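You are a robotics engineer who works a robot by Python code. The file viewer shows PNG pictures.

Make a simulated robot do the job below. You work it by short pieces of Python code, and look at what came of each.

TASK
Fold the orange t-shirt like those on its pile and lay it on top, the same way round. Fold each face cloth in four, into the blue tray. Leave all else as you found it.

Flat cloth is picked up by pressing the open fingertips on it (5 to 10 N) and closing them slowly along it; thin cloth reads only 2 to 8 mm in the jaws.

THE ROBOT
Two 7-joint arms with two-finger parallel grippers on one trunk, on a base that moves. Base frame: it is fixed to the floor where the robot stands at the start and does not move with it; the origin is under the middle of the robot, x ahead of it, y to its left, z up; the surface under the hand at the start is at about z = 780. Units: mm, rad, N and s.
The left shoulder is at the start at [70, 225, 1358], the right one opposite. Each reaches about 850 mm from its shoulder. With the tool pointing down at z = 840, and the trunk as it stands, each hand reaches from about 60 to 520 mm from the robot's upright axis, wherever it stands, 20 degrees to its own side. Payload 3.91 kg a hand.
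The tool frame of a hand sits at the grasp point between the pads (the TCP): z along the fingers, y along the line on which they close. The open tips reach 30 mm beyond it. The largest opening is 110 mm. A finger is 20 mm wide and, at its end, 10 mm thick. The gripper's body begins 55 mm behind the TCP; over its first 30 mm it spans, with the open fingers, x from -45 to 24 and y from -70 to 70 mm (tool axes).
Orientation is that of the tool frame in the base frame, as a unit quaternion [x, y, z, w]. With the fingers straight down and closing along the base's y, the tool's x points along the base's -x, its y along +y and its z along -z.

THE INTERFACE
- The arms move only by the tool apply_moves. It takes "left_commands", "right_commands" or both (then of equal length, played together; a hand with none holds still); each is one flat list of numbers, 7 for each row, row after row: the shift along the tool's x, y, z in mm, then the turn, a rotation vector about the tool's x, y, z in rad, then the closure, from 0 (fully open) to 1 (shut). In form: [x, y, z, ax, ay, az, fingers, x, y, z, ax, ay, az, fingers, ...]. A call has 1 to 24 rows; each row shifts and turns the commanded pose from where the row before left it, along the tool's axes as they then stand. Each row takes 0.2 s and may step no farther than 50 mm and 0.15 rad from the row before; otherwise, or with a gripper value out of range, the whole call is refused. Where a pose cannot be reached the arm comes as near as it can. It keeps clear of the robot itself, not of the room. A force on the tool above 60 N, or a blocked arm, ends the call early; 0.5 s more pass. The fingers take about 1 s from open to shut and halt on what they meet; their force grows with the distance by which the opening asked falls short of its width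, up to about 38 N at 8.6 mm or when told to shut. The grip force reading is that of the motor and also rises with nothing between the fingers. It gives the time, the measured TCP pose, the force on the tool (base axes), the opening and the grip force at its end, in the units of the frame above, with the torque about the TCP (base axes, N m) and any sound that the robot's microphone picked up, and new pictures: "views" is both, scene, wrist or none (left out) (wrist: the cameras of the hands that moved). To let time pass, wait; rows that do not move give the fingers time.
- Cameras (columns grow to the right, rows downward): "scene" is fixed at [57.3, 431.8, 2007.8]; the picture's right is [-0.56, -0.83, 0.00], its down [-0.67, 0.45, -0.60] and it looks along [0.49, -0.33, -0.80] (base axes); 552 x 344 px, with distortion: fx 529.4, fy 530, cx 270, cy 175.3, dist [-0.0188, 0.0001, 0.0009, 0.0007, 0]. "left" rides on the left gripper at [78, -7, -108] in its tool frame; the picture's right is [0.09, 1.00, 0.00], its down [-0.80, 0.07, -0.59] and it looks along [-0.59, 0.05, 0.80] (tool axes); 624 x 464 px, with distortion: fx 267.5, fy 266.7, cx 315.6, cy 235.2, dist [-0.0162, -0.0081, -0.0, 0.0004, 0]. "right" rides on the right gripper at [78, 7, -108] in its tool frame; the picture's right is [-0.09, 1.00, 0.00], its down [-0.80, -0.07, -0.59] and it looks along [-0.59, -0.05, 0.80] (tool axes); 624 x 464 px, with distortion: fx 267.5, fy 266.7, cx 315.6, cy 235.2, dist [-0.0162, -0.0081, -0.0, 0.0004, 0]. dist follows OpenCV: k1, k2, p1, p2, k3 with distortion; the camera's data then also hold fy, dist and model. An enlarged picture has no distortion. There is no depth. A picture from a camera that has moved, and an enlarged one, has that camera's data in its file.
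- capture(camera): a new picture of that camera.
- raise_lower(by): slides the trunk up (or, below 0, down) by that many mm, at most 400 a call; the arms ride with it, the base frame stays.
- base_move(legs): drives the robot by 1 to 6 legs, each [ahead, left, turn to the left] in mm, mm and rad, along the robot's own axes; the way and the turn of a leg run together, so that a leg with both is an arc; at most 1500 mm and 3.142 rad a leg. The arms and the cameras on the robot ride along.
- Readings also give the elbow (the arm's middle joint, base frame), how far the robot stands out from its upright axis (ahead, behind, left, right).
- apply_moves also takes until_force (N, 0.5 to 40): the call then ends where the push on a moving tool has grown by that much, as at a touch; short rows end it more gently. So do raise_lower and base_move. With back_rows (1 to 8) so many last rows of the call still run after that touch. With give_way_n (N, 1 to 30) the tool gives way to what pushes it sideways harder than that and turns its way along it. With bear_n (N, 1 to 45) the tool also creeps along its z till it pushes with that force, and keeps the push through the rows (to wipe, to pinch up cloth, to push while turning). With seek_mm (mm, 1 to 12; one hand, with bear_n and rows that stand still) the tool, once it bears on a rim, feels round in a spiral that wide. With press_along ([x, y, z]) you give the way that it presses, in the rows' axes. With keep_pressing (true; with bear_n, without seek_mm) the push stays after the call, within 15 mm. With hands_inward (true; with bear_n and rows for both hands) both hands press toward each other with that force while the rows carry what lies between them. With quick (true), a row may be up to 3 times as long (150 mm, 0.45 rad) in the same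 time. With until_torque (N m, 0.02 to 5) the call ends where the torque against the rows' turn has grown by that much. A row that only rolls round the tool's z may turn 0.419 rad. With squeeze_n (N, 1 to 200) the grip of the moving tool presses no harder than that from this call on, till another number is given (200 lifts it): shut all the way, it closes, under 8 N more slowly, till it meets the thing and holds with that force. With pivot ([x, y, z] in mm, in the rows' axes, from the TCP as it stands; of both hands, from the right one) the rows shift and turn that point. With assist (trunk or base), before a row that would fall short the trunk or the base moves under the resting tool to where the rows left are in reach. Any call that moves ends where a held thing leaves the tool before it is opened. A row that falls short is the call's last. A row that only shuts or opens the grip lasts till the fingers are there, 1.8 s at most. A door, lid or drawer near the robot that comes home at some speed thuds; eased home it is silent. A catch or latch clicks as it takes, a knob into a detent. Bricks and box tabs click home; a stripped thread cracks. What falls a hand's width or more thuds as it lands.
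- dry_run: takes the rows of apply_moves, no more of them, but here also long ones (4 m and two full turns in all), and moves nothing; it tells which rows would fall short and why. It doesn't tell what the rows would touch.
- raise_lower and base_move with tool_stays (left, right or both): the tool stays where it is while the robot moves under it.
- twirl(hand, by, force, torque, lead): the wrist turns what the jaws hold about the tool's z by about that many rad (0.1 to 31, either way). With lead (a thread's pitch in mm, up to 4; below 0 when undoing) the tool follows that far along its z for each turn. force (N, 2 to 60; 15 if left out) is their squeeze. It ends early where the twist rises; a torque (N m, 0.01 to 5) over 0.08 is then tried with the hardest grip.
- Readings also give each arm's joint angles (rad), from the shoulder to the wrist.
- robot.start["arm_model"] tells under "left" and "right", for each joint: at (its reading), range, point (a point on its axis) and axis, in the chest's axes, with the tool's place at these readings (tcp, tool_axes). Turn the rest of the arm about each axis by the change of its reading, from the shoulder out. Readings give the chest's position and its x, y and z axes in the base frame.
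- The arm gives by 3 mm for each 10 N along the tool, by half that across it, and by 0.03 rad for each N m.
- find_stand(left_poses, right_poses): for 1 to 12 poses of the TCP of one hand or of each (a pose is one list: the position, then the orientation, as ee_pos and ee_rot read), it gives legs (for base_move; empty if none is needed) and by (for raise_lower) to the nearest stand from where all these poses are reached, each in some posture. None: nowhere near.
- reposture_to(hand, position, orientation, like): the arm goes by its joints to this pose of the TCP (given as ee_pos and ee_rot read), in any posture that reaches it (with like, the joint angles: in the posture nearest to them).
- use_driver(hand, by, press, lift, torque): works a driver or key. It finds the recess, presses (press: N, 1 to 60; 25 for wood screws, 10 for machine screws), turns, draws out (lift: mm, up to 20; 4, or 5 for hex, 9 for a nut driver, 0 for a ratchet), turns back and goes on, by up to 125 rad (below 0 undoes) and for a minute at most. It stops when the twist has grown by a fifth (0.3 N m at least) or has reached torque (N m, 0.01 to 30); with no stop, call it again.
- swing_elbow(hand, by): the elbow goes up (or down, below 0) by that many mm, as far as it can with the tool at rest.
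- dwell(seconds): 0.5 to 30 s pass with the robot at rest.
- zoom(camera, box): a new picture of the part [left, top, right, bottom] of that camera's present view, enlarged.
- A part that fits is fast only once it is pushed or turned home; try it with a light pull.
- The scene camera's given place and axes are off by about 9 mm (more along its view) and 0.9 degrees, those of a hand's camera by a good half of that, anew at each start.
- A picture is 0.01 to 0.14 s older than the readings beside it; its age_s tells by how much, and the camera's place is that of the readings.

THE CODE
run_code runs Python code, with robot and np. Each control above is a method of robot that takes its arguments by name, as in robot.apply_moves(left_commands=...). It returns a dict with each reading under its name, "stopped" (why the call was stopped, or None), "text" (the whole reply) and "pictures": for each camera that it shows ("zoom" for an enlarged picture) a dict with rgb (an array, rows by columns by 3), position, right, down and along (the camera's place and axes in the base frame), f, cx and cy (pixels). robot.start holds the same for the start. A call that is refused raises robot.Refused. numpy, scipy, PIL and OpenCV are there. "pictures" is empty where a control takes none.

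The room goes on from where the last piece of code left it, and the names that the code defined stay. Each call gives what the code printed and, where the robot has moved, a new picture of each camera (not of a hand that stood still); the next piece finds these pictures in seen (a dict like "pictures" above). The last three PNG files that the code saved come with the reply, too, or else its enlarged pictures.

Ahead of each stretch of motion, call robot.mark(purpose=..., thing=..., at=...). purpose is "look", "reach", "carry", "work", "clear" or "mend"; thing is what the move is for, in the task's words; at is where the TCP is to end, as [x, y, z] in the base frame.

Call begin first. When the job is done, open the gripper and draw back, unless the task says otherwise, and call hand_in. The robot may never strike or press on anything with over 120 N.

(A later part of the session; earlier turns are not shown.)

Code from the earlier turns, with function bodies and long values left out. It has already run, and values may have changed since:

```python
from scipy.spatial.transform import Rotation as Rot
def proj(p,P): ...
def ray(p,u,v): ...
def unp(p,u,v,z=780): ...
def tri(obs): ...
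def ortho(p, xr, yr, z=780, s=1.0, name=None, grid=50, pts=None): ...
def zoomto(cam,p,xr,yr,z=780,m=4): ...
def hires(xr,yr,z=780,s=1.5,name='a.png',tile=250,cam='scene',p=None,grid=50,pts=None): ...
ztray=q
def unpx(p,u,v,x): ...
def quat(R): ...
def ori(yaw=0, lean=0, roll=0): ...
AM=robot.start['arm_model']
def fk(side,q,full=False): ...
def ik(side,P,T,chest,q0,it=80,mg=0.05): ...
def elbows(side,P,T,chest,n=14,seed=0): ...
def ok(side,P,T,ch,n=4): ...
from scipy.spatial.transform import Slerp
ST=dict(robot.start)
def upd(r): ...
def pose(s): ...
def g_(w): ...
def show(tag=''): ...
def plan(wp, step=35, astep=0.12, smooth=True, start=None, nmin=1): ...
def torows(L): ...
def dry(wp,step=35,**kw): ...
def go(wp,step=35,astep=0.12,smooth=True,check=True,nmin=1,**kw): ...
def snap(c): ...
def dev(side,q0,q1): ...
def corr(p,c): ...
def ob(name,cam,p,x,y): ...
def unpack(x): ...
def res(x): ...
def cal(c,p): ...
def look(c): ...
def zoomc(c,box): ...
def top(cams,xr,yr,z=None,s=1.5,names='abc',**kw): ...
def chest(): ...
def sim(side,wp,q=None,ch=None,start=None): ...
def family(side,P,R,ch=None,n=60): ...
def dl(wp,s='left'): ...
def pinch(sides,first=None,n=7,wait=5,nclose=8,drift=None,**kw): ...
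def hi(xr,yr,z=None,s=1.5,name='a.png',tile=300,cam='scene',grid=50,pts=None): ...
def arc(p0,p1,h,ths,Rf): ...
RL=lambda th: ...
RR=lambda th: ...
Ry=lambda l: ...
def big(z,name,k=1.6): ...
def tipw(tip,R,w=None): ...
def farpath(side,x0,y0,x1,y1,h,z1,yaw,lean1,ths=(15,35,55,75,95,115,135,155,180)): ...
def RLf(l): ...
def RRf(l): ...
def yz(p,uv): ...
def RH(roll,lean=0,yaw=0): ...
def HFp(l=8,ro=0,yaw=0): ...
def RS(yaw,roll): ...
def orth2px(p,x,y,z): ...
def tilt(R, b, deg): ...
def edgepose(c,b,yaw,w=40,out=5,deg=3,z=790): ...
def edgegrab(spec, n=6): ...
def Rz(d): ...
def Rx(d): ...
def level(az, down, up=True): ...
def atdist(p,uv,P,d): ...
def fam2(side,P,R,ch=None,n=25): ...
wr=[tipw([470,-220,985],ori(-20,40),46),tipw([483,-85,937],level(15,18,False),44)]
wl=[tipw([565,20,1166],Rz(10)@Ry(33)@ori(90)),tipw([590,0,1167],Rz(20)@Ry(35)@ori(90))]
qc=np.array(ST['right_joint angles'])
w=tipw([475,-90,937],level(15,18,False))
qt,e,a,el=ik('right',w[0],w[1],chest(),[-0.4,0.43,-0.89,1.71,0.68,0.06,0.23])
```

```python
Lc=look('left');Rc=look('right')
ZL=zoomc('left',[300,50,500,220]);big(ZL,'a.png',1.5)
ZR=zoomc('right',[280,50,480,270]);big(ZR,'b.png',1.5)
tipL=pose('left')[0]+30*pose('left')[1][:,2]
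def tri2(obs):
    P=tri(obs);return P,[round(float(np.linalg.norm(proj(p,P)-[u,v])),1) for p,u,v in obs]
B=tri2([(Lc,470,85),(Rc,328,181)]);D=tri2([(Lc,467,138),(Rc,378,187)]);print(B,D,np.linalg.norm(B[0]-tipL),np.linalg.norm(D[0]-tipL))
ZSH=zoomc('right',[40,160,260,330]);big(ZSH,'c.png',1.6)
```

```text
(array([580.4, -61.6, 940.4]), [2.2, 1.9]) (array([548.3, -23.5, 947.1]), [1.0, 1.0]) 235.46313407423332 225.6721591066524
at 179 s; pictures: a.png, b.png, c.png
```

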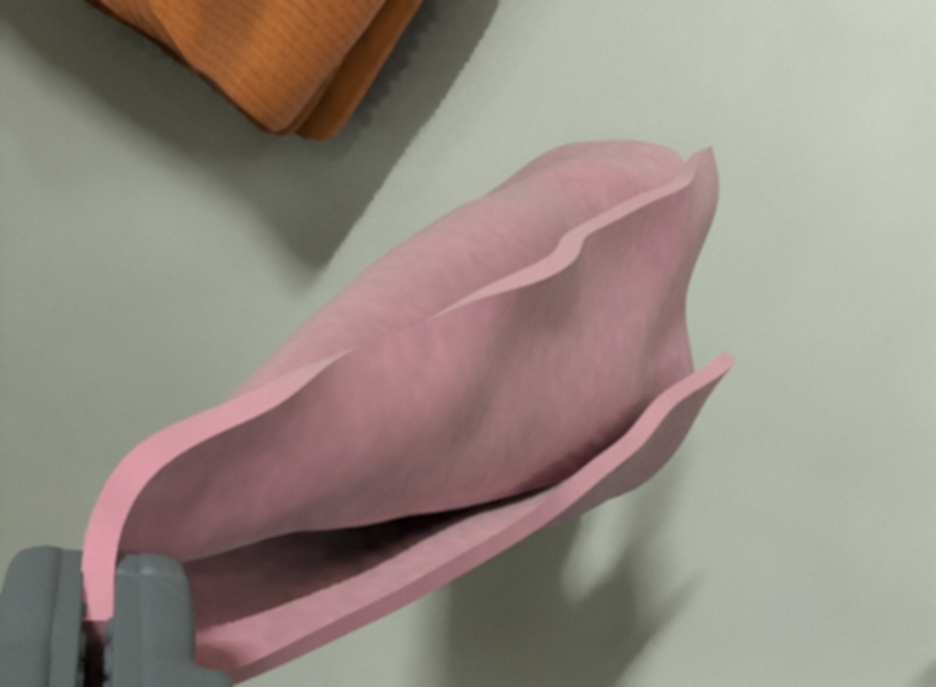

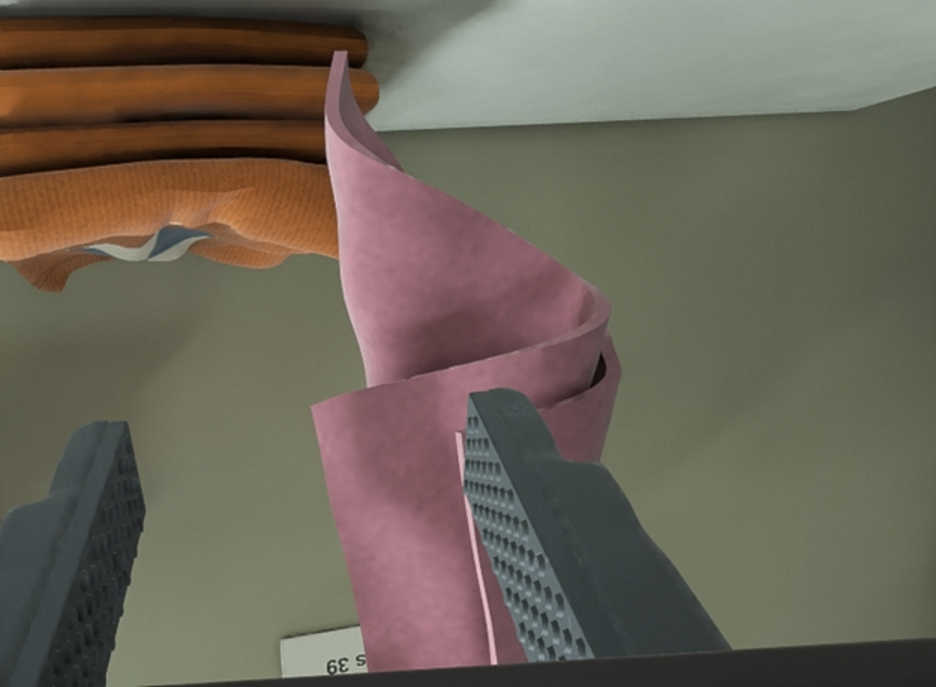

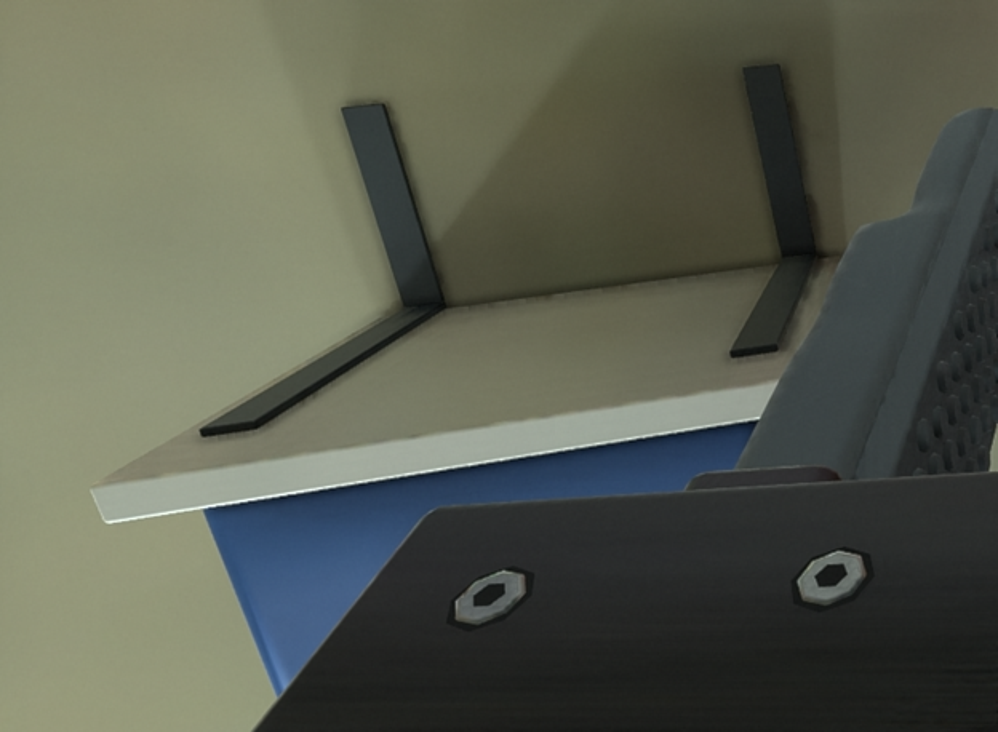

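```python
def match(p,uv,q,curve):
    curve=np.array(curve,float);best=None
    for i in range(len(curve)-1):
        for t in np.linspace(0,1,20):
            c=curve[i]*(1-t)+curve[i+1]*t;P,e=tri2([(p,*uv),(q,*c)])
            if best is None or sum(e)<best[0]:best=(sum(e),P)
    return best[1],best[0]
cur=np.array([(712,150),(718,200),(698,240),(686,300),(692,370)])/1.5
print('B',tri2([(ZL,712/1.5,150/1.5),(ZR,312/1.5,406/1.5)]))
for uv in ((380,387),(470,367),(560,338)): print(match(ZR,np.array(uv)/1.5,ZL,cur))
zt_=cal('scene',ztray);k=552/1100
FRs=tri2([(zt_,932*k,377*k),(ZSH,106/1.6,522/1.6)]);print('shelf front right top',FRs)
z=FRs[0][2];print('FL',unp(zt_,462*k,598*k,z),'BL',unp(zt_,155*k,288*k,z))
for h in (95,100,105): print(h,'rim',unp(zt_,515*k,368*k,z+h),unp(zt_,218*k,92*k,z+h),unp(zt_,915*k,187*k,z+h))
print('foot',unp(zt_,492*k,548*k,z),unp(zt_,215*k,285*k,z),unp(zt_,872*k,380*k,z))
```

```text
B (array([586.4, -57.4, 939. ]), [6.5, 4.1])
(array([573.3, -36.4, 934.4]), 0.8)
(array([555.7, -14.4, 929.9]), 1.0)
(array([549.4,  -1.8, 921.5]), 52.9)
shelf front right top (array([ 772.8, -454.8, 1067.2]), [1.3, 2.4])
FL [ 778.1 -208.9 1067.2] BL [1004.1 -212.9 1067.2]
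95 rim [ 793.1 -236.6 1162.2] [ 996.9 -239.2 1162.2] [ 789.9 -438.3 1162.2]
100 rim [ 788.7 -232.7 1167.2] [ 991.3 -235.2 1167.2] [ 785.5 -433.1 1167.2]
105 rim [ 784.4 -228.7 1172.2] [ 985.8 -231.3 1172.2] [ 781.2 -428.  1172.2]
foot [ 794.1 -236.4 1067.2] [ 991.2 -235.8 1067.2] [ 785.1 -433.3 1067.2]
at 179 s; pictures: none, as the robot has not moved
```

```python
robot.mark(purpose='reach',thing='pink face cloth, second corner',at=[470,-92,950])
wl=[tipw([620,-30,1167],Rz(-50)@Ry(35)@ori(90))];wr=[tipw([490,-85,955],level(28,15,False),40)]
r=go({'left':wl,'right':wr},step=25,astep=.1);show()
ZL=zoomc('left',[300,50,500,220]);big(ZL,'a.png',1.5)
ZR=zoomc('right',[220,40,440,270]);big(ZR,'b.png',1.5)
```

```text
t 183.6 stop None base [100.6, -30.2, -0.004] chest [ 104.9  -30.  1432.8]
   left [ 608.3  -17.2 1190.5] z-axis [0.38, -0.43, -0.82] w 2.6 gf 37.4 F [-2.0, -1.0, -2.5] elb [284.0, 147.0, 1158.0] q [0.33, -0.13, -0.52, 1.92, 1.16, -1.81, 0.21]
   right [465.  -99.7 962.3] z-axis [0.85, 0.45, -0.26] w 39.0 gf 0.1 F [-3.1, 0.2, 3.6] elb [98.0, -415.0, 1189.0] q [-0.33, 0.62, -0.89, 1.77, 0.49, 0.12, 0.32]
at 184 s; pictures: scene, right, left, a.png, b.png
```

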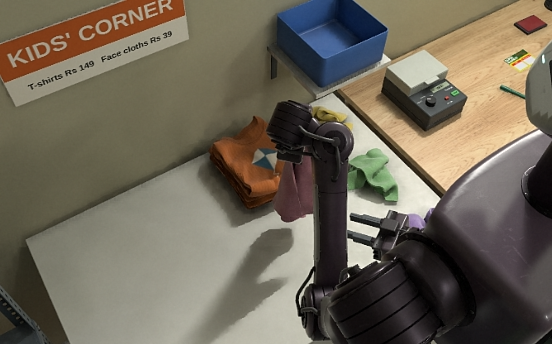

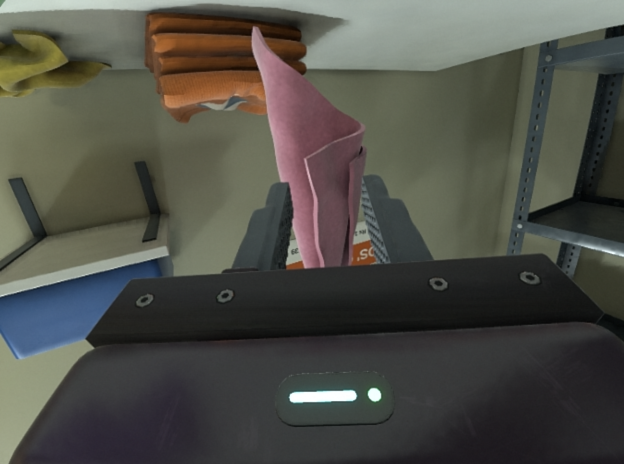

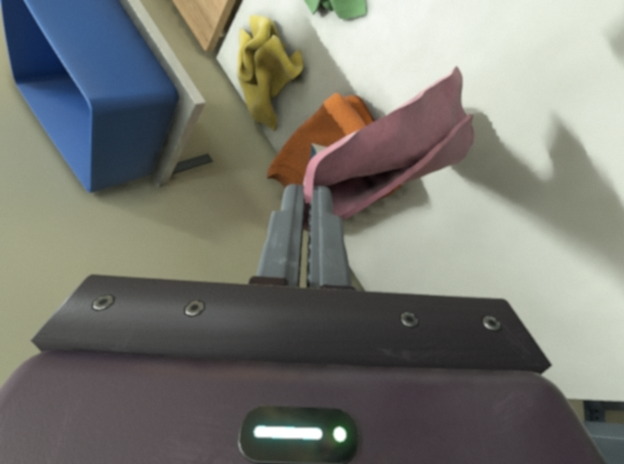

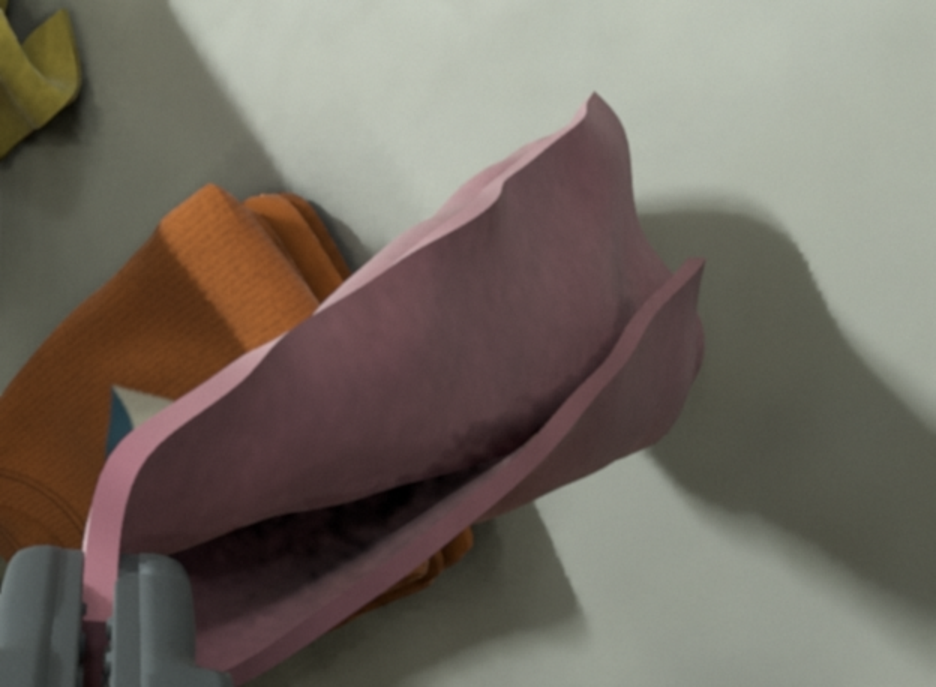

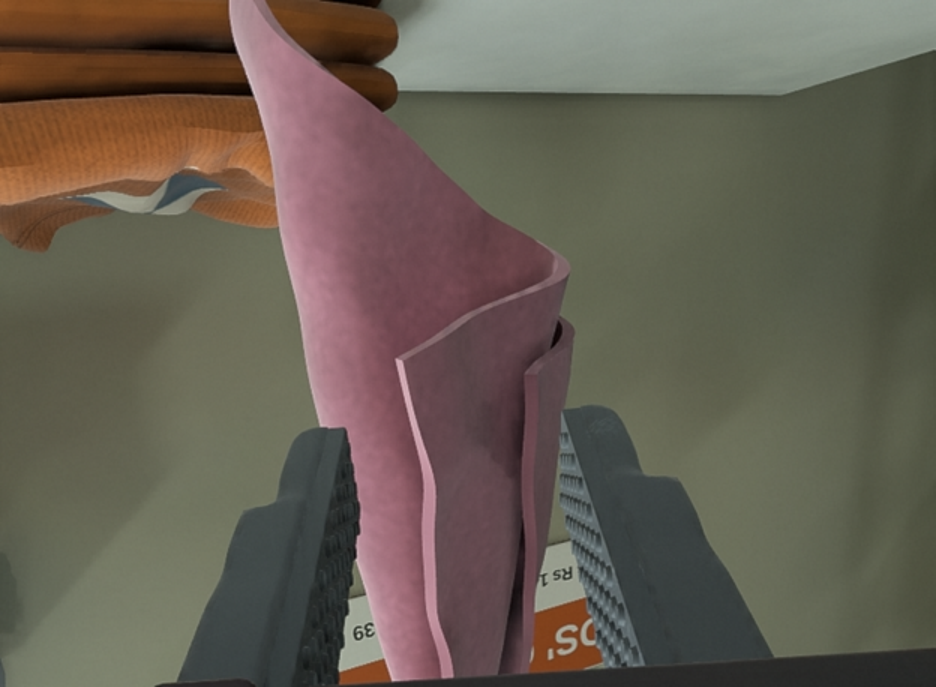

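```python
B,e=tri2([(ZL,595/1.5,93/1.5),(ZR,400/1.5,360/1.5)]);D,e2=tri2([(ZL,703/1.5,260/1.5),(ZR,530/1.5,376/1.5)]);print(B,e,D,e2)
cur=np.array([(595,93),(622,125),(630,170),(638,225),(668,270)])/1.5
for uv in ((440,337),(470,315),(520,297)): print(match(ZR,np.array(uv)/1.5,ZL,cur))
cur=np.array([(595,93),(585,113),(510,175),(490,207),(400,255),(320,310)])/1.5
for uv in ((412,410),(430,470),(432,560)): print(match(ZR,np.array(uv)/1.5,ZL,cur))
```

```text
[574.9 -67.9 941.9] [22.9, 20.4] [572.3 -20.5 950.6] [12.6, 10.0]
(array([586.2, -38.9, 936.1]), 0.4)
(array([586.8, -27.2, 930.7]), 0.4)
(array([582.9, -20.3, 927.7]), 38.400000000000006)
(array([576.1, -64.3, 956.7]), 39.6)
(array([572.5, -61.7, 975. ]), 39.9)
(array([ 568.4,  -61.5, 1002.1]), 21.1)
at 184 s; pictures: none, as the robot has not moved
```

```python
def onray(p,uv,P):
    v=ray(p,*uv);v/=np.linalg.norm(v);o=np.array(p['position']);return o+v*((P-o)@v)
Bq=onray(ZR,(400/1.5,360/1.5),B);print(Bq)
Rg=level(38,14,False);d=Rg[:,2];tg=Bq+24*d+np.array([0,0,19])+Rg[:,1]*3
robot.mark(purpose='reach',thing='pink face cloth, second corner',at=[float(x) for x in tg-30*d])
r=go({'right':[tipw(tg-50*d,Rg,42),tipw(tg,Rg,42)]},step=15);show()
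ZR=zoomc('right',[220,80,440,280]);big(ZR,'b.png',1.3)
```

```text
[571.6 -59.9 940. ]
 t 186.2 stop None base [100.6, -30.2, -0.004] chest [ 105.9  -29.7 1432.8]
   left [ 608.4  -16.8 1190.6] z-axis [0.38, -0.43, -0.82] w 2.6 gf 38.4 F [-0.4, -1.1, -3.2] elb [284.0, 148.0, 1158.0] q [0.33, -0.13, -0.53, 1.92, 1.16, -1.81, 0.21]
   right [564.6 -60.5 961. ] z-axis [0.76, 0.6, -0.24] w 41.9 gf 0.1 F [-2.1, -0.1, 2.9] elb [178.0, -392.0, 1166.0] q [-0.01, 0.53, -0.88, 1.56, 0.18, 0.11, 0.4]
at 186 s; pictures: scene, right, b.png
```

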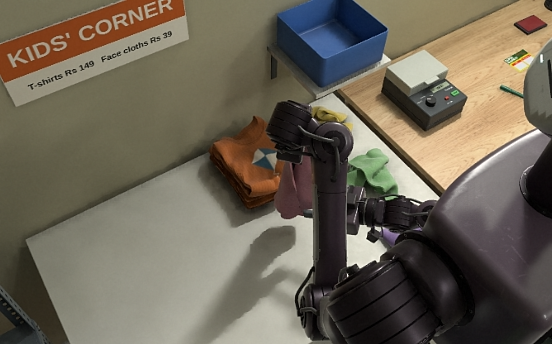

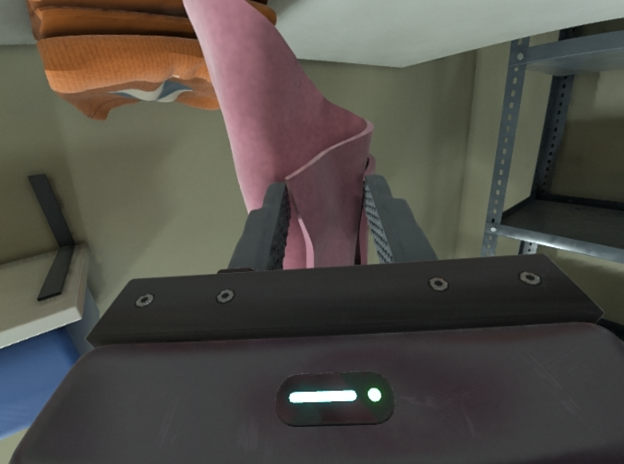

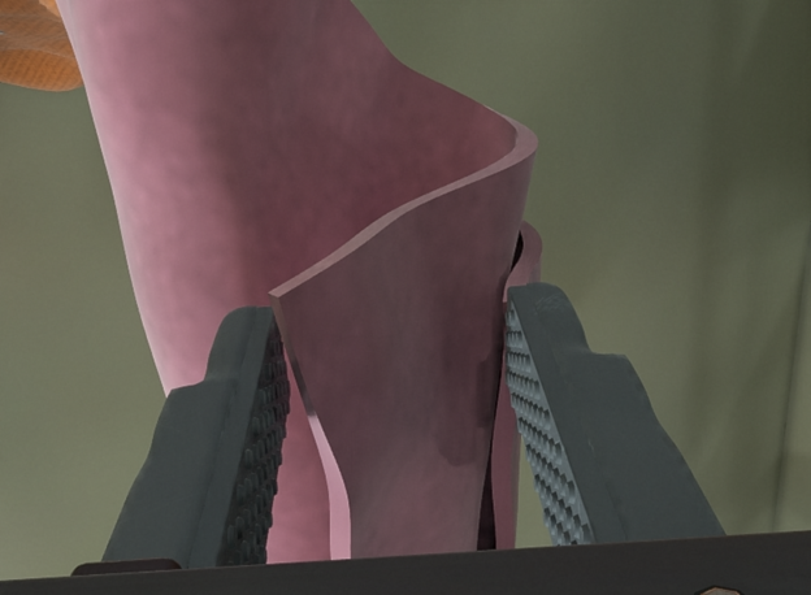

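```python
ZL=zoomc('left',[360,0,560,170]);big(ZL,'a.png',1.5)
p,R=pose('right');Lc=look('left')
for sg in(-1,1):
    for x in (10,-10): print(sg,x,proj(ZL,p+R@np.array([x,sg*23,30]))*1.5)
```

```text
-1 10 [302.1 409. ]
-1 -10 [275.3 434.4]
1 10 [464.  451.6]
1 -10 [441.8 480.4]
at 188 s; pictures: a.png
```

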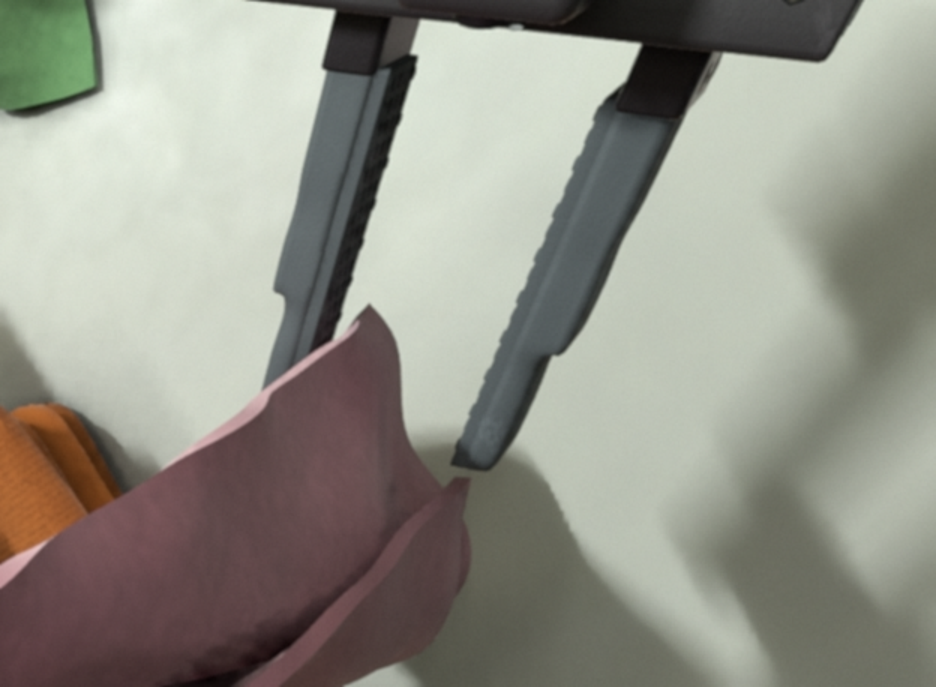

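```python
p,R=pose('right')
r=go({'right':[(p-R[:,1]*8+R[:,0]*3,R,14),(p-R[:,1]*8+R[:,0]*3,R,0)]},nmin=3)
r=upd(robot.apply_moves(right_commands=[0,0,0,0,0,0,1]*2));show()
ZL=zoomc('left',[360,0,560,170]);big(ZL,'a.png',1.2)
ZR=zoomc('right',[220,80,440,280]);big(ZR,'b.png',1.2)
```

```text
t 190.6 stop None base [100.6, -30.2, -0.004] chest [ 105.6  -30.  1432.8]
   left [ 608.2  -17.2 1190.6] z-axis [0.38, -0.43, -0.82] w 2.6 gf 37.5 F [-0.4, -1.1, -3.6] elb [284.0, 147.0, 1158.0] q [0.33, -0.13, -0.53, 1.92, 1.16, -1.81, 0.21]
   right [569.  -67.2 957.9] z-axis [0.76, 0.6, -0.24] w 2.9 gf 38.2 F [-1.4, 0.0, 3.1] elb [180.0, -393.0, 1167.0] q [-0.01, 0.53, -0.87, 1.54, 0.18, 0.13, 0.4]
at 191 s; pictures: scene, right, a.png, b.png
```

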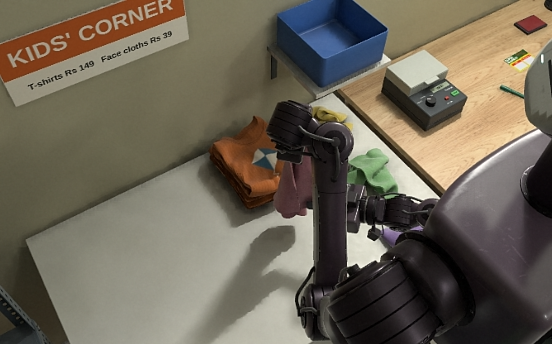

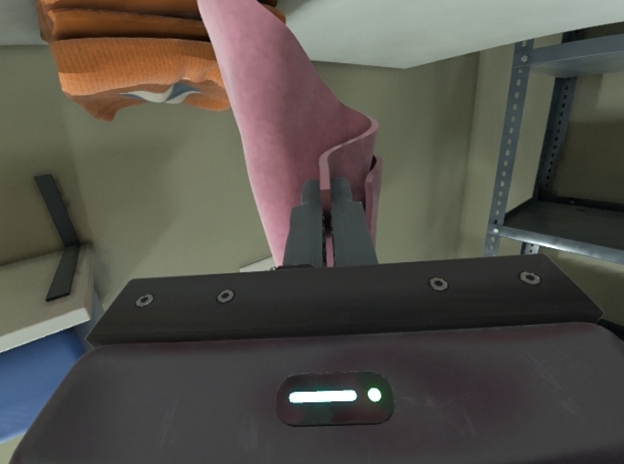

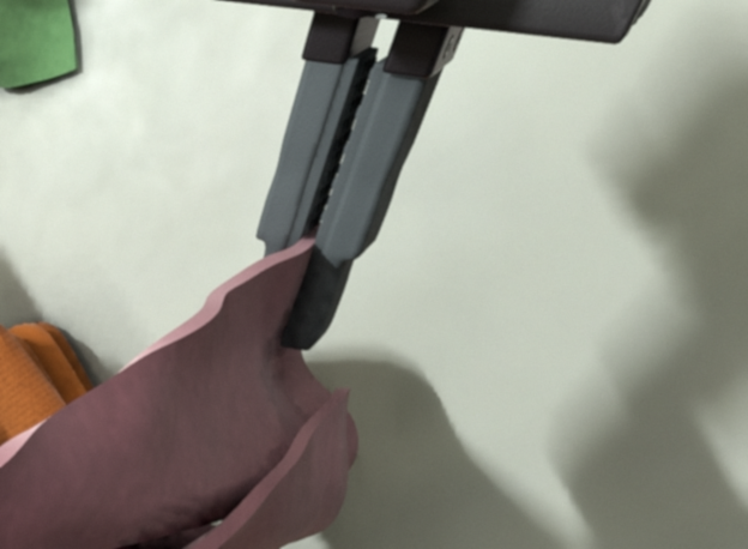

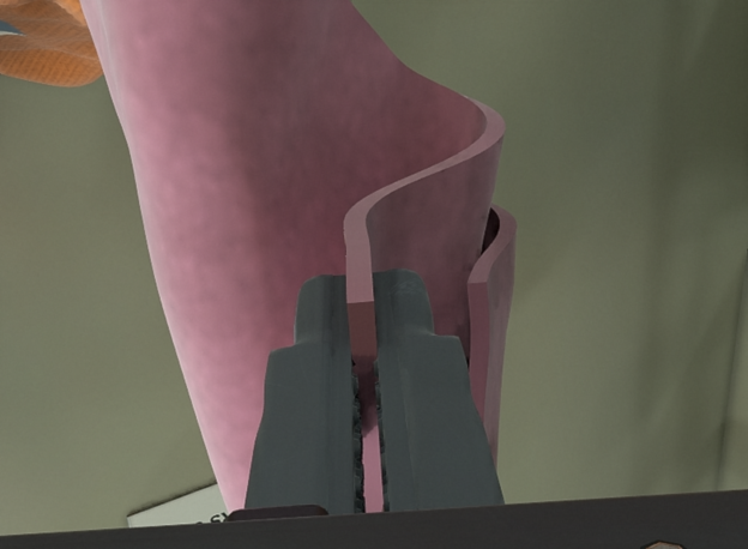

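```python
def tip(s): p,R=pose(s);return p+30*R[:,2]
def slerp(A,B,u): return A@Rot.from_rotvec(u*Rot.from_matrix(A.T@B).as_rotvec()).as_matrix()
def spread(tL,RLf,tR,RRf,n=5,slack=0.95):
    a0,b0=tip('left'),tip('right');a1,b1=np.array(tL,float),np.array(tR,float);RL0,RR0=pose('left')[1],pose('right')[1]
    v0,v1=a0-b0,a1-b1;l0,l1=np.linalg.norm(v0),np.linalg.norm(v1);ax=np.cross(v0,v1);an=np.arctan2(np.linalg.norm(ax),v0@v1);ax/=np.linalg.norm(ax)
    L,Rr=[],[]
    for i in range(1,n+1):
        u=i/n;m=(a0+b0)/2*(1-u)+(a1+b1)/2*u;v=Rot.from_rotvec(ax*an*u).apply(v0/l0)*(l0*(1-u)+l1*u)*(1-(1-slack)*np.sin(np.pi*u))
        L.append(tipw(m+v/2,slerp(RL0,RLf,u)));Rr.append(tipw(m-v/2,slerp(RR0,RRf,u)))
    return {'left':L,'right':Rr}
print(np.linalg.norm(tip('left')-tip('right')))
for ro in (0,15):
  for ln in (20,35):
    RLh=Ry(ln)@Rx(-30)@ori(90);RRh=Ry(ln)@Rx(ro)@ori(90)
    wp=spread([500,88,1060],RLh,[500,-128,1060],RRh)
    print(ro,ln,dry(wp)[:420])
    for s in wp:
        for p_,q,e,el in sim(s,wp[s])[-1:]: print('   ',s,p_,np.round(q,2).tolist(),round(e),el)
```

```text
217.95390150631184
0 20 every row is in reach
    left [ 491.1  103.  1084.4] [-0.13, -0.08, -0.2, 2.15, 1.47, -1.93, 0.26] 0 [ 152.5  164.4 1134.9]
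    right [ 489.7 -128.  1088.2] [1.32, 0.61, -1.66, 2.14, -1.46, -0.64, 1.51] 0 [ 421.1 -413.5 1367.7]
0 35 left hand would fall short: row 5, 6, 7, 8, 9, 10, 11, 12 (row 5: the arm would meet the robot's body; short by 7.0 mm and 0.017 rad; another posture of the arm reaches the last pose; with assist the robot looks for a place from which the rows are in reach)
    left [ 485.1  103.  1081.3] [-0.2, -0.4, -0.01, 2.24, 1.47, -1.79, -0.19] 14 [ 138.3   75.5 1158.7]
    right [ 482.8 -128.  1084.6] [0.13, 0.72, -0.85, 2.31, -0.41, -1.46, -0.12] 0 [ 216.6 -444.7 1201.6]
15 20 every row is in reach
    left [ 491.1  103.  1084.4] [-0.13, -0.08, -0.2, 2.15, 1.47, -1.93, 0.26] 0 [ 152.5  164.4 1134.9]
    right [ 490.1 -135.8 1087.2] [0.58, 0.83, -0.88, 2.2, -1.34, -0.74, 0.87] 0 [ 299.6 -468.8 1260.8]
15 35 left hand would fall short: row 5, 6, 7, 8, 9, 10, 11 (row 5: the arm would meet the robot's body; short by 9.0 mm and 0.035 rad; another posture of the arm reaches the last pose; with assist the robot looks for a place from which the rows are in reach)
    left [ 485.1  103.  1081.3] [-0.2, -0.4, -0.01, 2.24, 1.47, -1.79, -0.19] 14 [ 138.3   75.5 1158.7]
    right [ 483.4 -135.8 1083.7] [0.24, 0.99, -0.86, 2.34, -0.62, -0.98, 0.22] 0 [ 227.6 -498.9 1262.2]
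at 191 s; pictures: scene
```

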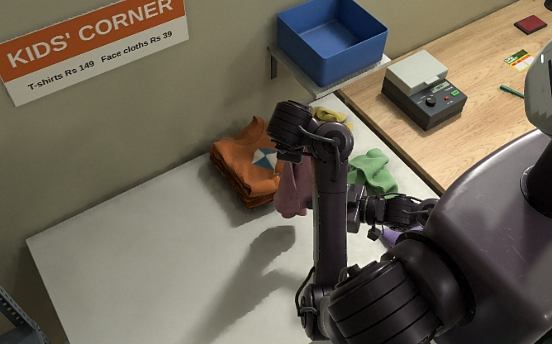

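```python
def score(s,wp,**kw):
    o=sim(s,wp,**kw);Q=np.array([a[1] for a in o]);lo,hi=np.array(AM[s]['range']).T
    m=np.minimum(Q-lo,hi-Q);return 'err %d marg %.2f(j%d) q2min %.2f elbY %d..%d end %s'%(max(a[2] for a in o),m.min(),m.min(0).argmin()+1,Q[:,1].min(),min(a[3][1] for a in o),max(a[3][1] for a in o),np.round(Q[-1],2).tolist())
def layfold(y,Rf,x0=500):
    return [tipw([x0,y,1015],Rf(22)),tipw([x0+60,y,975],Rf(15)),tipw([x0+140,y,890],Rf(5)),tipw([x0+80,y,880],Rf(15)),tipw([x0+35,y,800],Rf(30))]
for rl in (0,-10,-20):
  for ln in (22,30):
    RLf_=lambda l:Ry(l)@Rx(rl)@ori(90);RRf_=lambda l:Ry(l)@Rx(-rl/2)@ori(90)
    wp=spread([510,88,1060],RLf_(ln),[510,-128,1060],RRf_(ln))
    wl=wp['left']+layfold(88,RLf_);wr=wp['right']+layfold(-128,RRf_)
    print(rl,ln,'L',score('left',wl));print('      R',score('right',wr));print('      ',dry({'left':wl,'right':wr})[:200])
```

```text
0 22 L err 0 marg 0.01(j2) q2min -0.39 elbY 78..339 end [-0.3, -0.39, 0.04, 1.45, 0.27, -0.57, 1.11]
      R err 0 marg 0.00(j5) q2min 0.28 elbY -480..-320 end [0.93, 0.43, -2.11, 1.43, -0.23, -0.85, 0.66]
       left hand would fall short: row 19 (row 19: the arm would meet the robot's body; short by 24.0 mm and 0.052 rad; another posture of the arm reaches the last pose; with assist the robot looks for a pla
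0 30 L err 0 marg 0.00(j2) q2min -0.40 elbY 75..349 end [-0.3, -0.39, 0.04, 1.45, 0.27, -0.57, 1.1]
      R err 0 marg 0.00(j5) q2min 0.04 elbY -480..-264 end [0.38, 0.53, -1.4, 1.43, 0.09, -0.88, -0.22]
       left hand would fall short: row 19 (row 19: the arm would meet the robot's body; short by 23.0 mm and 0.052 rad; another posture of the arm reaches the last pose; with assist the robot looks for a pla
-10 22 L err 0 marg 0.00(j2) q2min -0.40 elbY 77..272 end [-0.28, -0.39, 0.21, 1.47, -0.07, -0.67, 1.18]
      R err 0 marg 0.00(j5) q2min 0.34 elbY -486..-339 end [0.73, 0.56, -1.86, 1.45, -0.05, -0.77, 0.28]
       left hand would fall short: row 15 (row 15: the arm would meet the robot's body; short by 6.0 mm and 0.0 rad; another posture of the arm reaches the last pose; with assist the robot looks for a place 
-10 30 L err 0 marg 0.00(j2) q2min -0.40 elbY 77..221 end [-0.28, -0.39, 0.21, 1.47, -0.07, -0.67, 1.18]
      R err 0 marg 0.00(j5) q2min 0.34 elbY -488..-338 end [0.62, 0.58, -1.7, 1.45, -0.02, -0.77, 0.12]
       left hand would fall short: row 15 (row 15: the arm would meet the robot's body; short by 37.0 mm and 0.052 rad; another posture of the arm reaches the last pose; with assist the robot looks for a pla
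-20 22 L err 1 marg 0.00(j2) q2min -0.40 elbY 73..211 end [-0.21, -0.38, 0.41, 1.42, -0.43, -0.75, 1.3]
      R err 0 marg 0.00(j5) q2min 0.36 elbY -492..-346 end [0.43, 0.63, -1.46, 1.46, 0.01, -0.65, -0.1]
       left hand would fall short: row 12, 13, 15, 16, 17, 18, 19, 20, 21, 22, 23 (row 12: the arm would meet the robot's body; short by 9.0 mm and 0.0 rad; another posture of the arm reaches the last pose; 
-20 30 L err 2 marg 0.00(j2) q2min -0.40 elbY 72..181 end [-0.21, -0.38, 0.41, 1.42, -0.43, -0.75, 1.3]
      R err 0 marg 0.17(j5) q2min 0.33 elbY -495..-339 end [0.34, 0.61, -1.34, 1.46, 0.01, -0.65, -0.2]
       left hand would fall short: row 10, 11, 12, 15, 16, 17, 18, 19, 20, 21, 22, 23 (row 10: the arm would meet the robot's body; short by 14.0 mm and 0.052 rad; another posture of the arm reaches the last
at 191 s; pictures: scene
```

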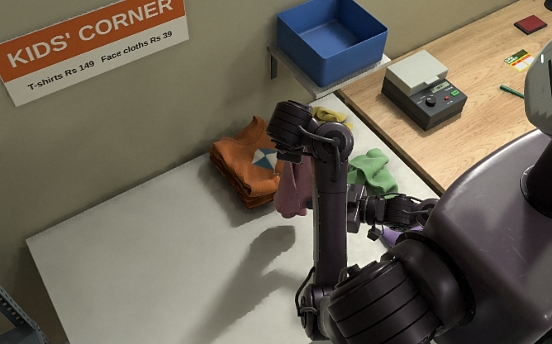

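```python
p,R=pose('left')
for el,q in family('left',p,R,n=50): print(el,np.round(q,2).tolist())
def spread2(tL,RLs,tR,RRs,n=6,slack=0.95):
    wp=spread(tL,RLs[-1],tR,RRs[-1],n=n,slack=slack)
    for s,Rs in (('left',RLs),('right',RRs)):
        Rs=[pose(s)[1]]+list(Rs);S=Slerp(np.linspace(0,1,len(Rs)),Rot.from_matrix(Rs))
        wp[s]=[tipw(w[0]+30*w[1][:,2],S((i+1)/n).as_matrix()) for i,w in enumerate(wp[s])]
    return wp
for yl in (90,105):
  for rl in (0,8):
    RLf_=lambda l:Ry(l)@Rx(rl)@ori(yl);RRf_=lambda l:Ry(l)@Rx(10)@ori(90)
    wp=spread2([530,88,1060],[Rz(10)@Ry(30)@ori(90),RLf_(25)],[530,-128,1060],[RRf_(30)])
    wl=wp['left']+layfold(88,RLf_);wr=wp['right']+layfold(-128,RRf_)
    print(yl,rl,'L',score('left',wl));print('      R',score('right',wr));print('      ',dry({'left':wl,'right':wr})[:200])
```

```text
[ 230.4   84.9 1158.9] [0.14, -0.35, -0.26, 1.99, 0.23, -1.71, 0.75]
[ 237.6   96.1 1156.4] [0.16, -0.31, -0.31, 1.98, 0.43, -1.72, 0.63]
[ 249.9  110.3 1155. ] [0.21, -0.25, -0.38, 1.96, 0.68, -1.73, 0.48]
[ 261.   121.  1155.3] [0.24, -0.21, -0.43, 1.95, 0.86, -1.75, 0.37]
[ 276.6  134.9 1157.5] [0.3, -0.16, -0.49, 1.92, 1.07, -1.79, 0.25]
[ 308.2  164.7 1166.8] [0.41, -0.06, -0.61, 1.86, 1.41, -1.88, 0.07]
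[ 406.1  280.2 1601. ] [2.25, 0.34, -2.5, 1.99, -0.27, -0.05, -2.41]
[ 408.4  359.6 1351.5] [1.2, 0.65, -1.21, 1.9, -1.17, -0.41, -2.95]
[ 416.3  367.4 1418.6] [1.51, 0.69, -1.58, 1.93, -0.96, -0.28, -2.84]
90 0 L err 0 marg 0.00(j2) q2min -0.40 elbY 74..338 end [-0.3, -0.39, 0.04, 1.45, 0.27, -0.57, 1.1]
      R err 0 marg 0.17(j5) q2min 0.33 elbY -491..-340 end [0.36, 0.62, -1.35, 1.46, 0.01, -0.65, -0.19]
       left hand would fall short: row 19 (row 19: the arm would meet the robot's body; short by 27.0 mm and 0.052 rad; another posture of the arm reaches the last pose; with assist the robot looks for a pla
90 8 L err 0 marg 0.09(j6) q2min -0.18 elbY 133..350 end [-0.24, -0.16, -0.32, 1.37, 0.58, -0.59, 1.36]
      R err 0 marg 0.17(j5) q2min 0.33 elbY -491..-340 end [0.36, 0.62, -1.35, 1.46, 0.01, -0.65, -0.19]
       every row is in reach
105 0 L err 0 marg 0.00(j2) q2min -0.40 elbY 74..339 end [-0.3, -0.39, 0.04, 1.45, 0.27, -0.57, 1.36]
      R err 0 marg 0.17(j5) q2min 0.33 elbY -491..-340 end [0.36, 0.62, -1.35, 1.46, 0.01, -0.65, -0.19]
       left hand would fall short: row 19 (row 19: the arm would meet the robot's body; short by 26.0 mm and 0.052 rad; another posture of the arm reaches the last pose; with assist the robot looks for a pla
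105 8 L err 0 marg 0.06(j5) q2min -0.19 elbY 128..349 end [-0.25, -0.19, -0.29, 1.37, 0.57, -0.58, 1.59]
      R err 0 marg 0.17(j5) q2min 0.33 elbY -491..-340 end [0.36, 0.62, -1.35, 1.46, 0.01, -0.65, -0.19]
       every row is in reach
at 191 s; pictures: scene
```

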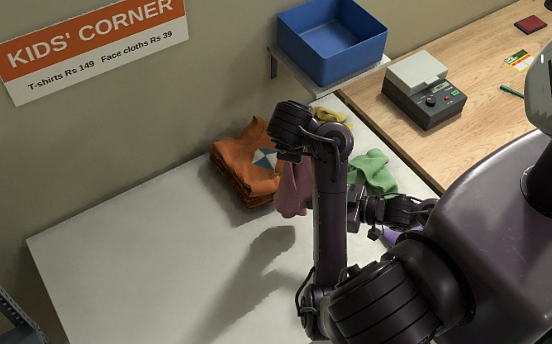

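```python
RLf_=lambda l:Ry(l)@Rx(4)@ori(90);RRf_=lambda l:Ry(l)@Rx(10)@ori(90)
wp=spread2([520,88,1075],[Rz(10)@Ry(30)@ori(90),RLf_(25)],[520,-128,1075],[RRf_(30)])
robot.mark(purpose='work',thing='pink face cloth, spread by two corners',at=[507,86,1102])
r=go(wp,step=25,astep=.11);show()
```

```text
t 194.4 stop None base [100.6, -30.2, -0.004] chest [ 105.8  -29.4 1432.2]
   left [ 507.7   87.  1101.9] z-axis [0.42, 0.07, -0.9] w 2.6 gf 38.2 F [1.3, -4.3, -2.6] elb [292.0, 362.0, 1212.0] q [0.47, 0.65, -1.26, 2.21, 1.17, -1.78, 1.71]
   right [ 505.8 -132.5 1100.4] z-axis [0.5, 0.18, -0.85] w 2.9 gf 38.2 F [0.0, 0.5, 3.0] elb [293.0, -454.0, 1244.0] q [0.52, 0.78, -0.86, 2.25, -1.35, -0.99, 0.84]
at 194 s; pictures: scene, right, left
```

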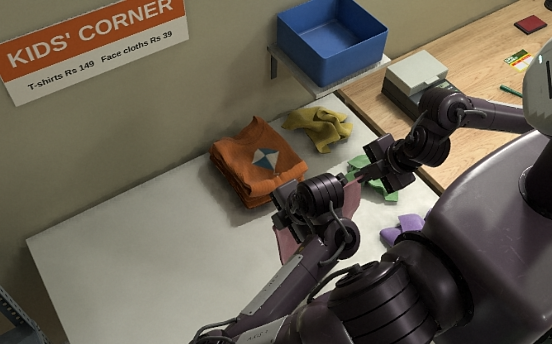

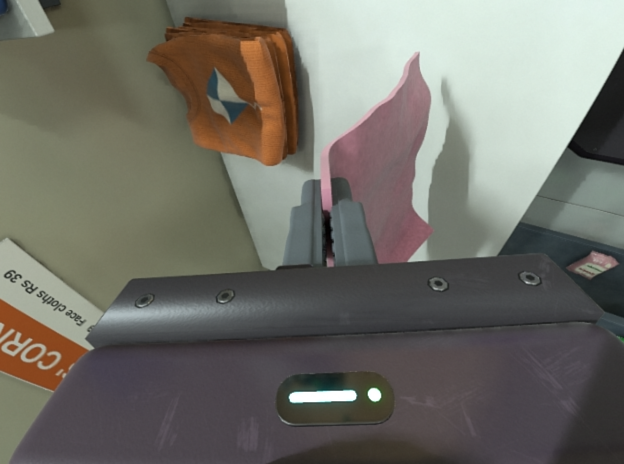

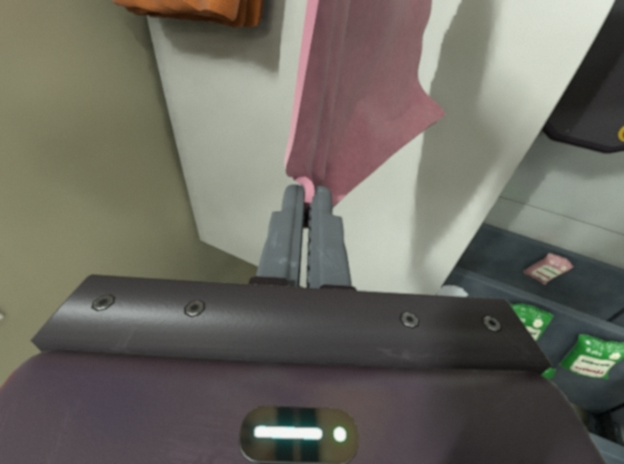

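```python
Lc=look('left');Rc=look('right')
C,e=tri2([(Lc,443,115),(Rc,431,232)]);print(C,e,np.linalg.norm(C-tip('left')),tip('left'),tip('right'))
print(unp(Rc,417,53,C[2]),unp(Rc,417,53,C[2]+10),unp(Rc,430,100,C[2]),unp(Rc,416,160,C[2]),unp(Lc,420,75,C[2]),unp(Lc,432,10,C[2]))
```

```text
[467.4  76.  864.9] [1.2, 0.8] 216.89335360737385 [ 520.4   89.  1074.8] [ 520.7 -127.2 1074.9]
[ 528.2 -152.2  864.9] [ 526.  -154.5  874.9] [ 507.5 -109.5  864.9] [510.1 -36.8 864.9] [501.   43.9 864.9] [506.6  -8.3 864.9]
at 197 s; pictures: none, as the robot has not moved
```

```python
robot.mark(purpose='work',thing='pink face cloth, lay flat',at=[655,88,895])
r=upd(robot.raise_lower(by=-62));show()
def both(x,z,l,yl=88,yr=-128): return tipw([x,yl,z],RLf_(l)),tipw([x,yr,z],RRf_(l))
def W(lst,**k):
    o=[both(*a,**k) for a in lst];return {'left':[a[0] for a in o],'right':[a[1] for a in o]}
LAY=[(545,990,25),(590,945,18),(630,903,10),(665,868,5)]
FOLD=[(620,885,10),(570,865,15),(540,820,22),(533,800,25)]
print(dry(W(LAY+FOLD)))
r=go(W(LAY),step=18,astep=.08);show()
hi((400,750),(-220,200),name='c.png',tile=250,z=785,s=2.2)
top(['right'],(400,750),(-220,200),s=2.2,names='b',z=785)
```

```text
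t 198.5 stop None base [100.6, -30.2, -0.004] chest [ 105.9  -28.9 1370.8]
   left [ 508.2   87.5 1041. ] z-axis [0.42, 0.07, -0.9] w 2.6 gf 38.6 F [-1.1, -2.5, -3.8] elb [292.0, 362.0, 1151.0] q [0.47, 0.65, -1.26, 2.21, 1.17, -1.78, 1.71]
   right [ 505.9 -132.4 1039.3] z-axis [0.49, 0.17, -0.85] w 2.9 gf 38.4 F [-0.5, -0.2, 2.1] elb [295.0, -453.0, 1183.0] q [0.53, 0.77, -0.86, 2.24, -1.37, -0.99, 0.86]
every row is in reach
 t 201.5 stop None base [100.6, -30.2, -0.004] chest [ 108.4  -29.7 1370.3]
   left [662.1  84.6 896.8] z-axis [0.09, 0.07, -0.99] w 2.6 gf 38.1 F [-0.1, -1.4, -3.3] elb [309.0, 147.0, 1107.0] q [0.42, -0.14, -0.36, 1.14, 0.85, -1.48, 1.12]
   right [ 662.9 -133.4  896.5] z-axis [0.09, 0.17, -0.98] w 2.9 gf 38.0 F [-1.8, 1.0, 1.4] elb [399.0, -343.0, 1197.0] q [0.89, 0.35, -1.05, 1.02, -1.21, -0.53, 0.32]
at 202 s; pictures: scene, right, left, c.png, b.png
```

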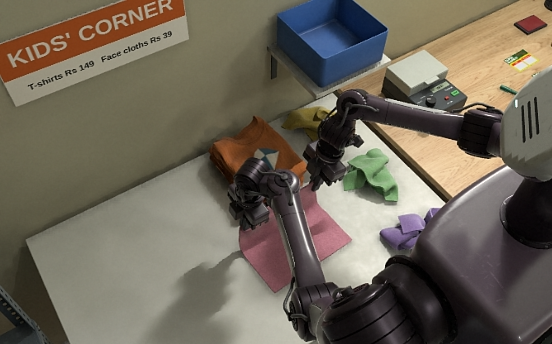

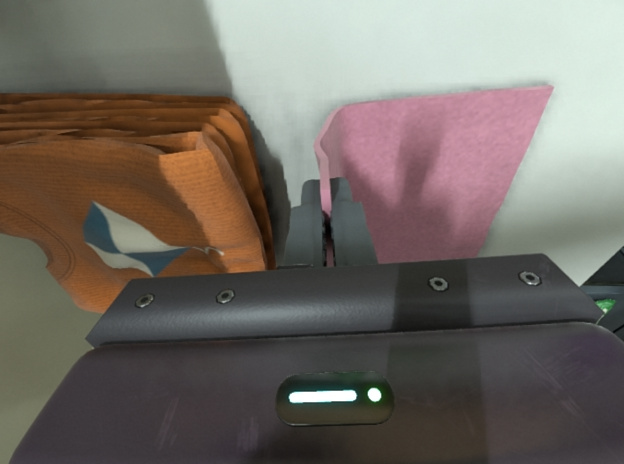

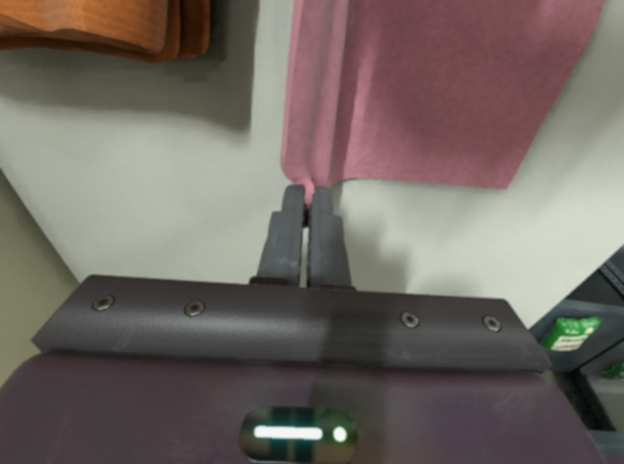

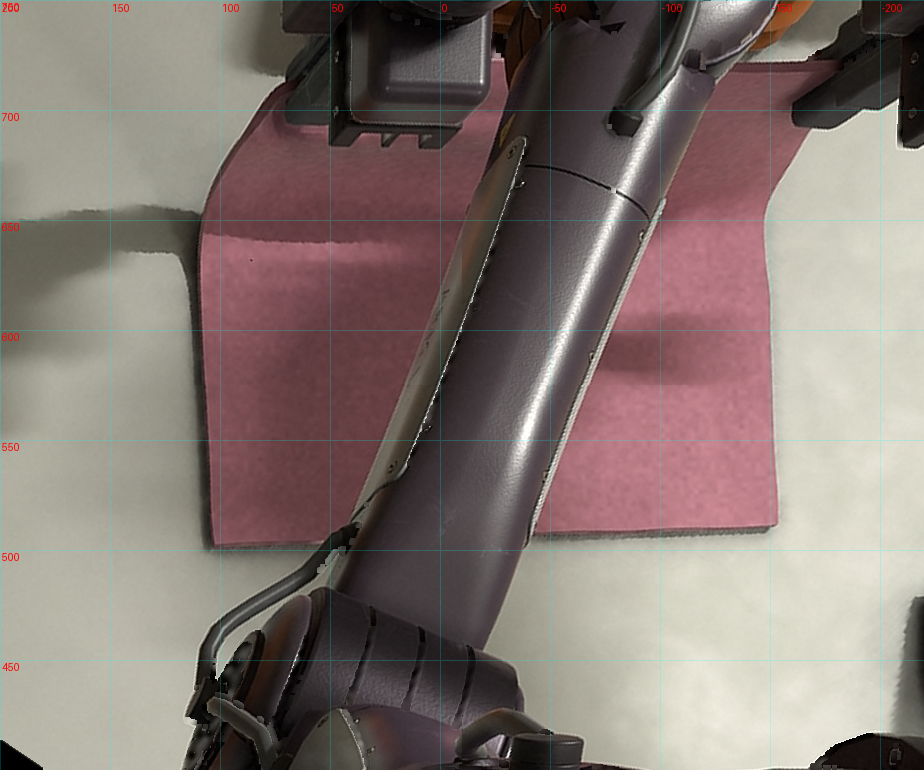

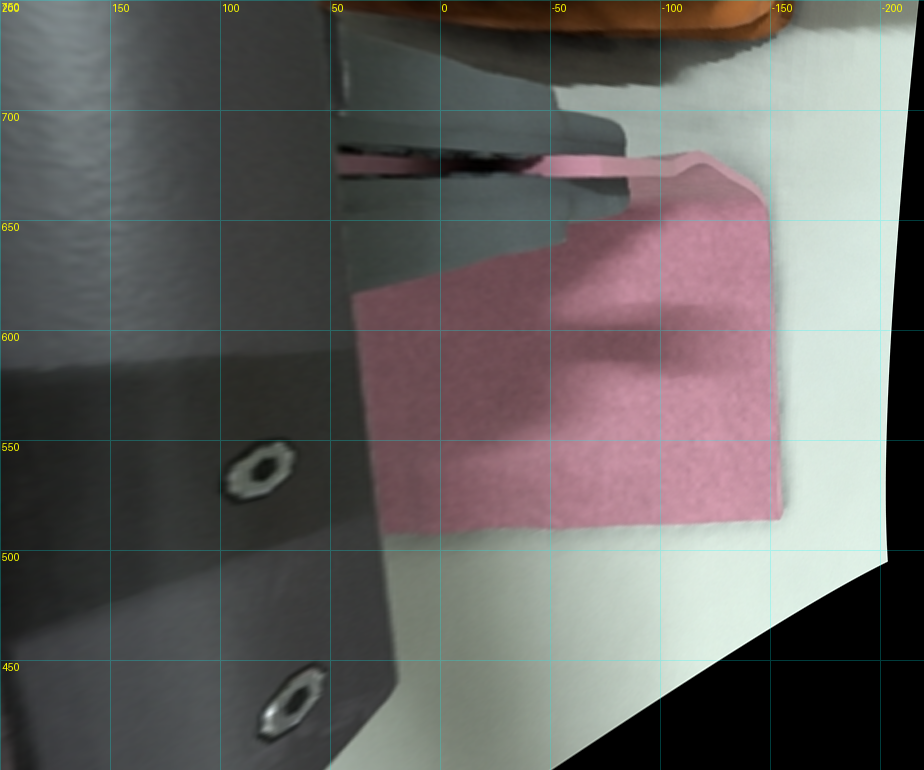

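```python
def foldpath(eL,eR,RLf,RRf):
    a0,b0=tip('left'),tip('right');L=[];Rr=[]
    for u,z,l in ((0.33,885,10),(0.68,862,16),(0.93,820,24),(1,798,28)):
        a=a0+(np.array([*eL,0])-a0)*u;a[2]=z;b=b0+(np.array([*eR,0])-b0)*u;b[2]=z
        L.append(tipw(a,RLf(l)));Rr.append(tipw(b,RRf(l)))
    return {'left':L,'right':Rr}
robot.mark(purpose='work',thing='pink face cloth, first fold',at=[513,82,824])
wp=foldpath((527,83),(543,-136),lambda l:Rz(-l*.5)@Ry(l)@Rx(4)@ori(90),lambda l:Rz(2)@Ry(l)@Rx(8)@ori(90))
print(dry(wp))
r=go(wp,step=16,astep=.08);show()
hi((400,750),(-220,200),name='c.png',tile=250,z=787,s=2.2)
big(zoomc('left',[180,60,480,280]),'a.png',1.3);big(zoomc('right',[180,60,480,280]),'b.png',1.3)
```

```text
every row is in reach
 t 204.8 stop None base [100.6, -30.2, -0.004] chest [ 104.6  -30.1 1370.8]
   left [512.6  84.  825.6] z-axis [0.47, -0.04, -0.88] w 2.6 gf 38.2 F [-0.3, -1.7, -0.9] elb [81.0, 150.0, 1088.0] q [-0.38, -0.14, -0.24, 1.71, 0.34, -0.83, 1.15]
   right [ 527.9 -140.8  824.4] z-axis [0.45, 0.16, -0.88] w 2.9 gf 38.1 F [-0.1, 2.6, 1.4] elb [286.0, -443.0, 1168.0] q [0.51, 0.74, -1.39, 1.68, -0.24, -0.77, 0.02]
at 205 s; pictures: scene, right, left, c.png, a.png, b.png
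```

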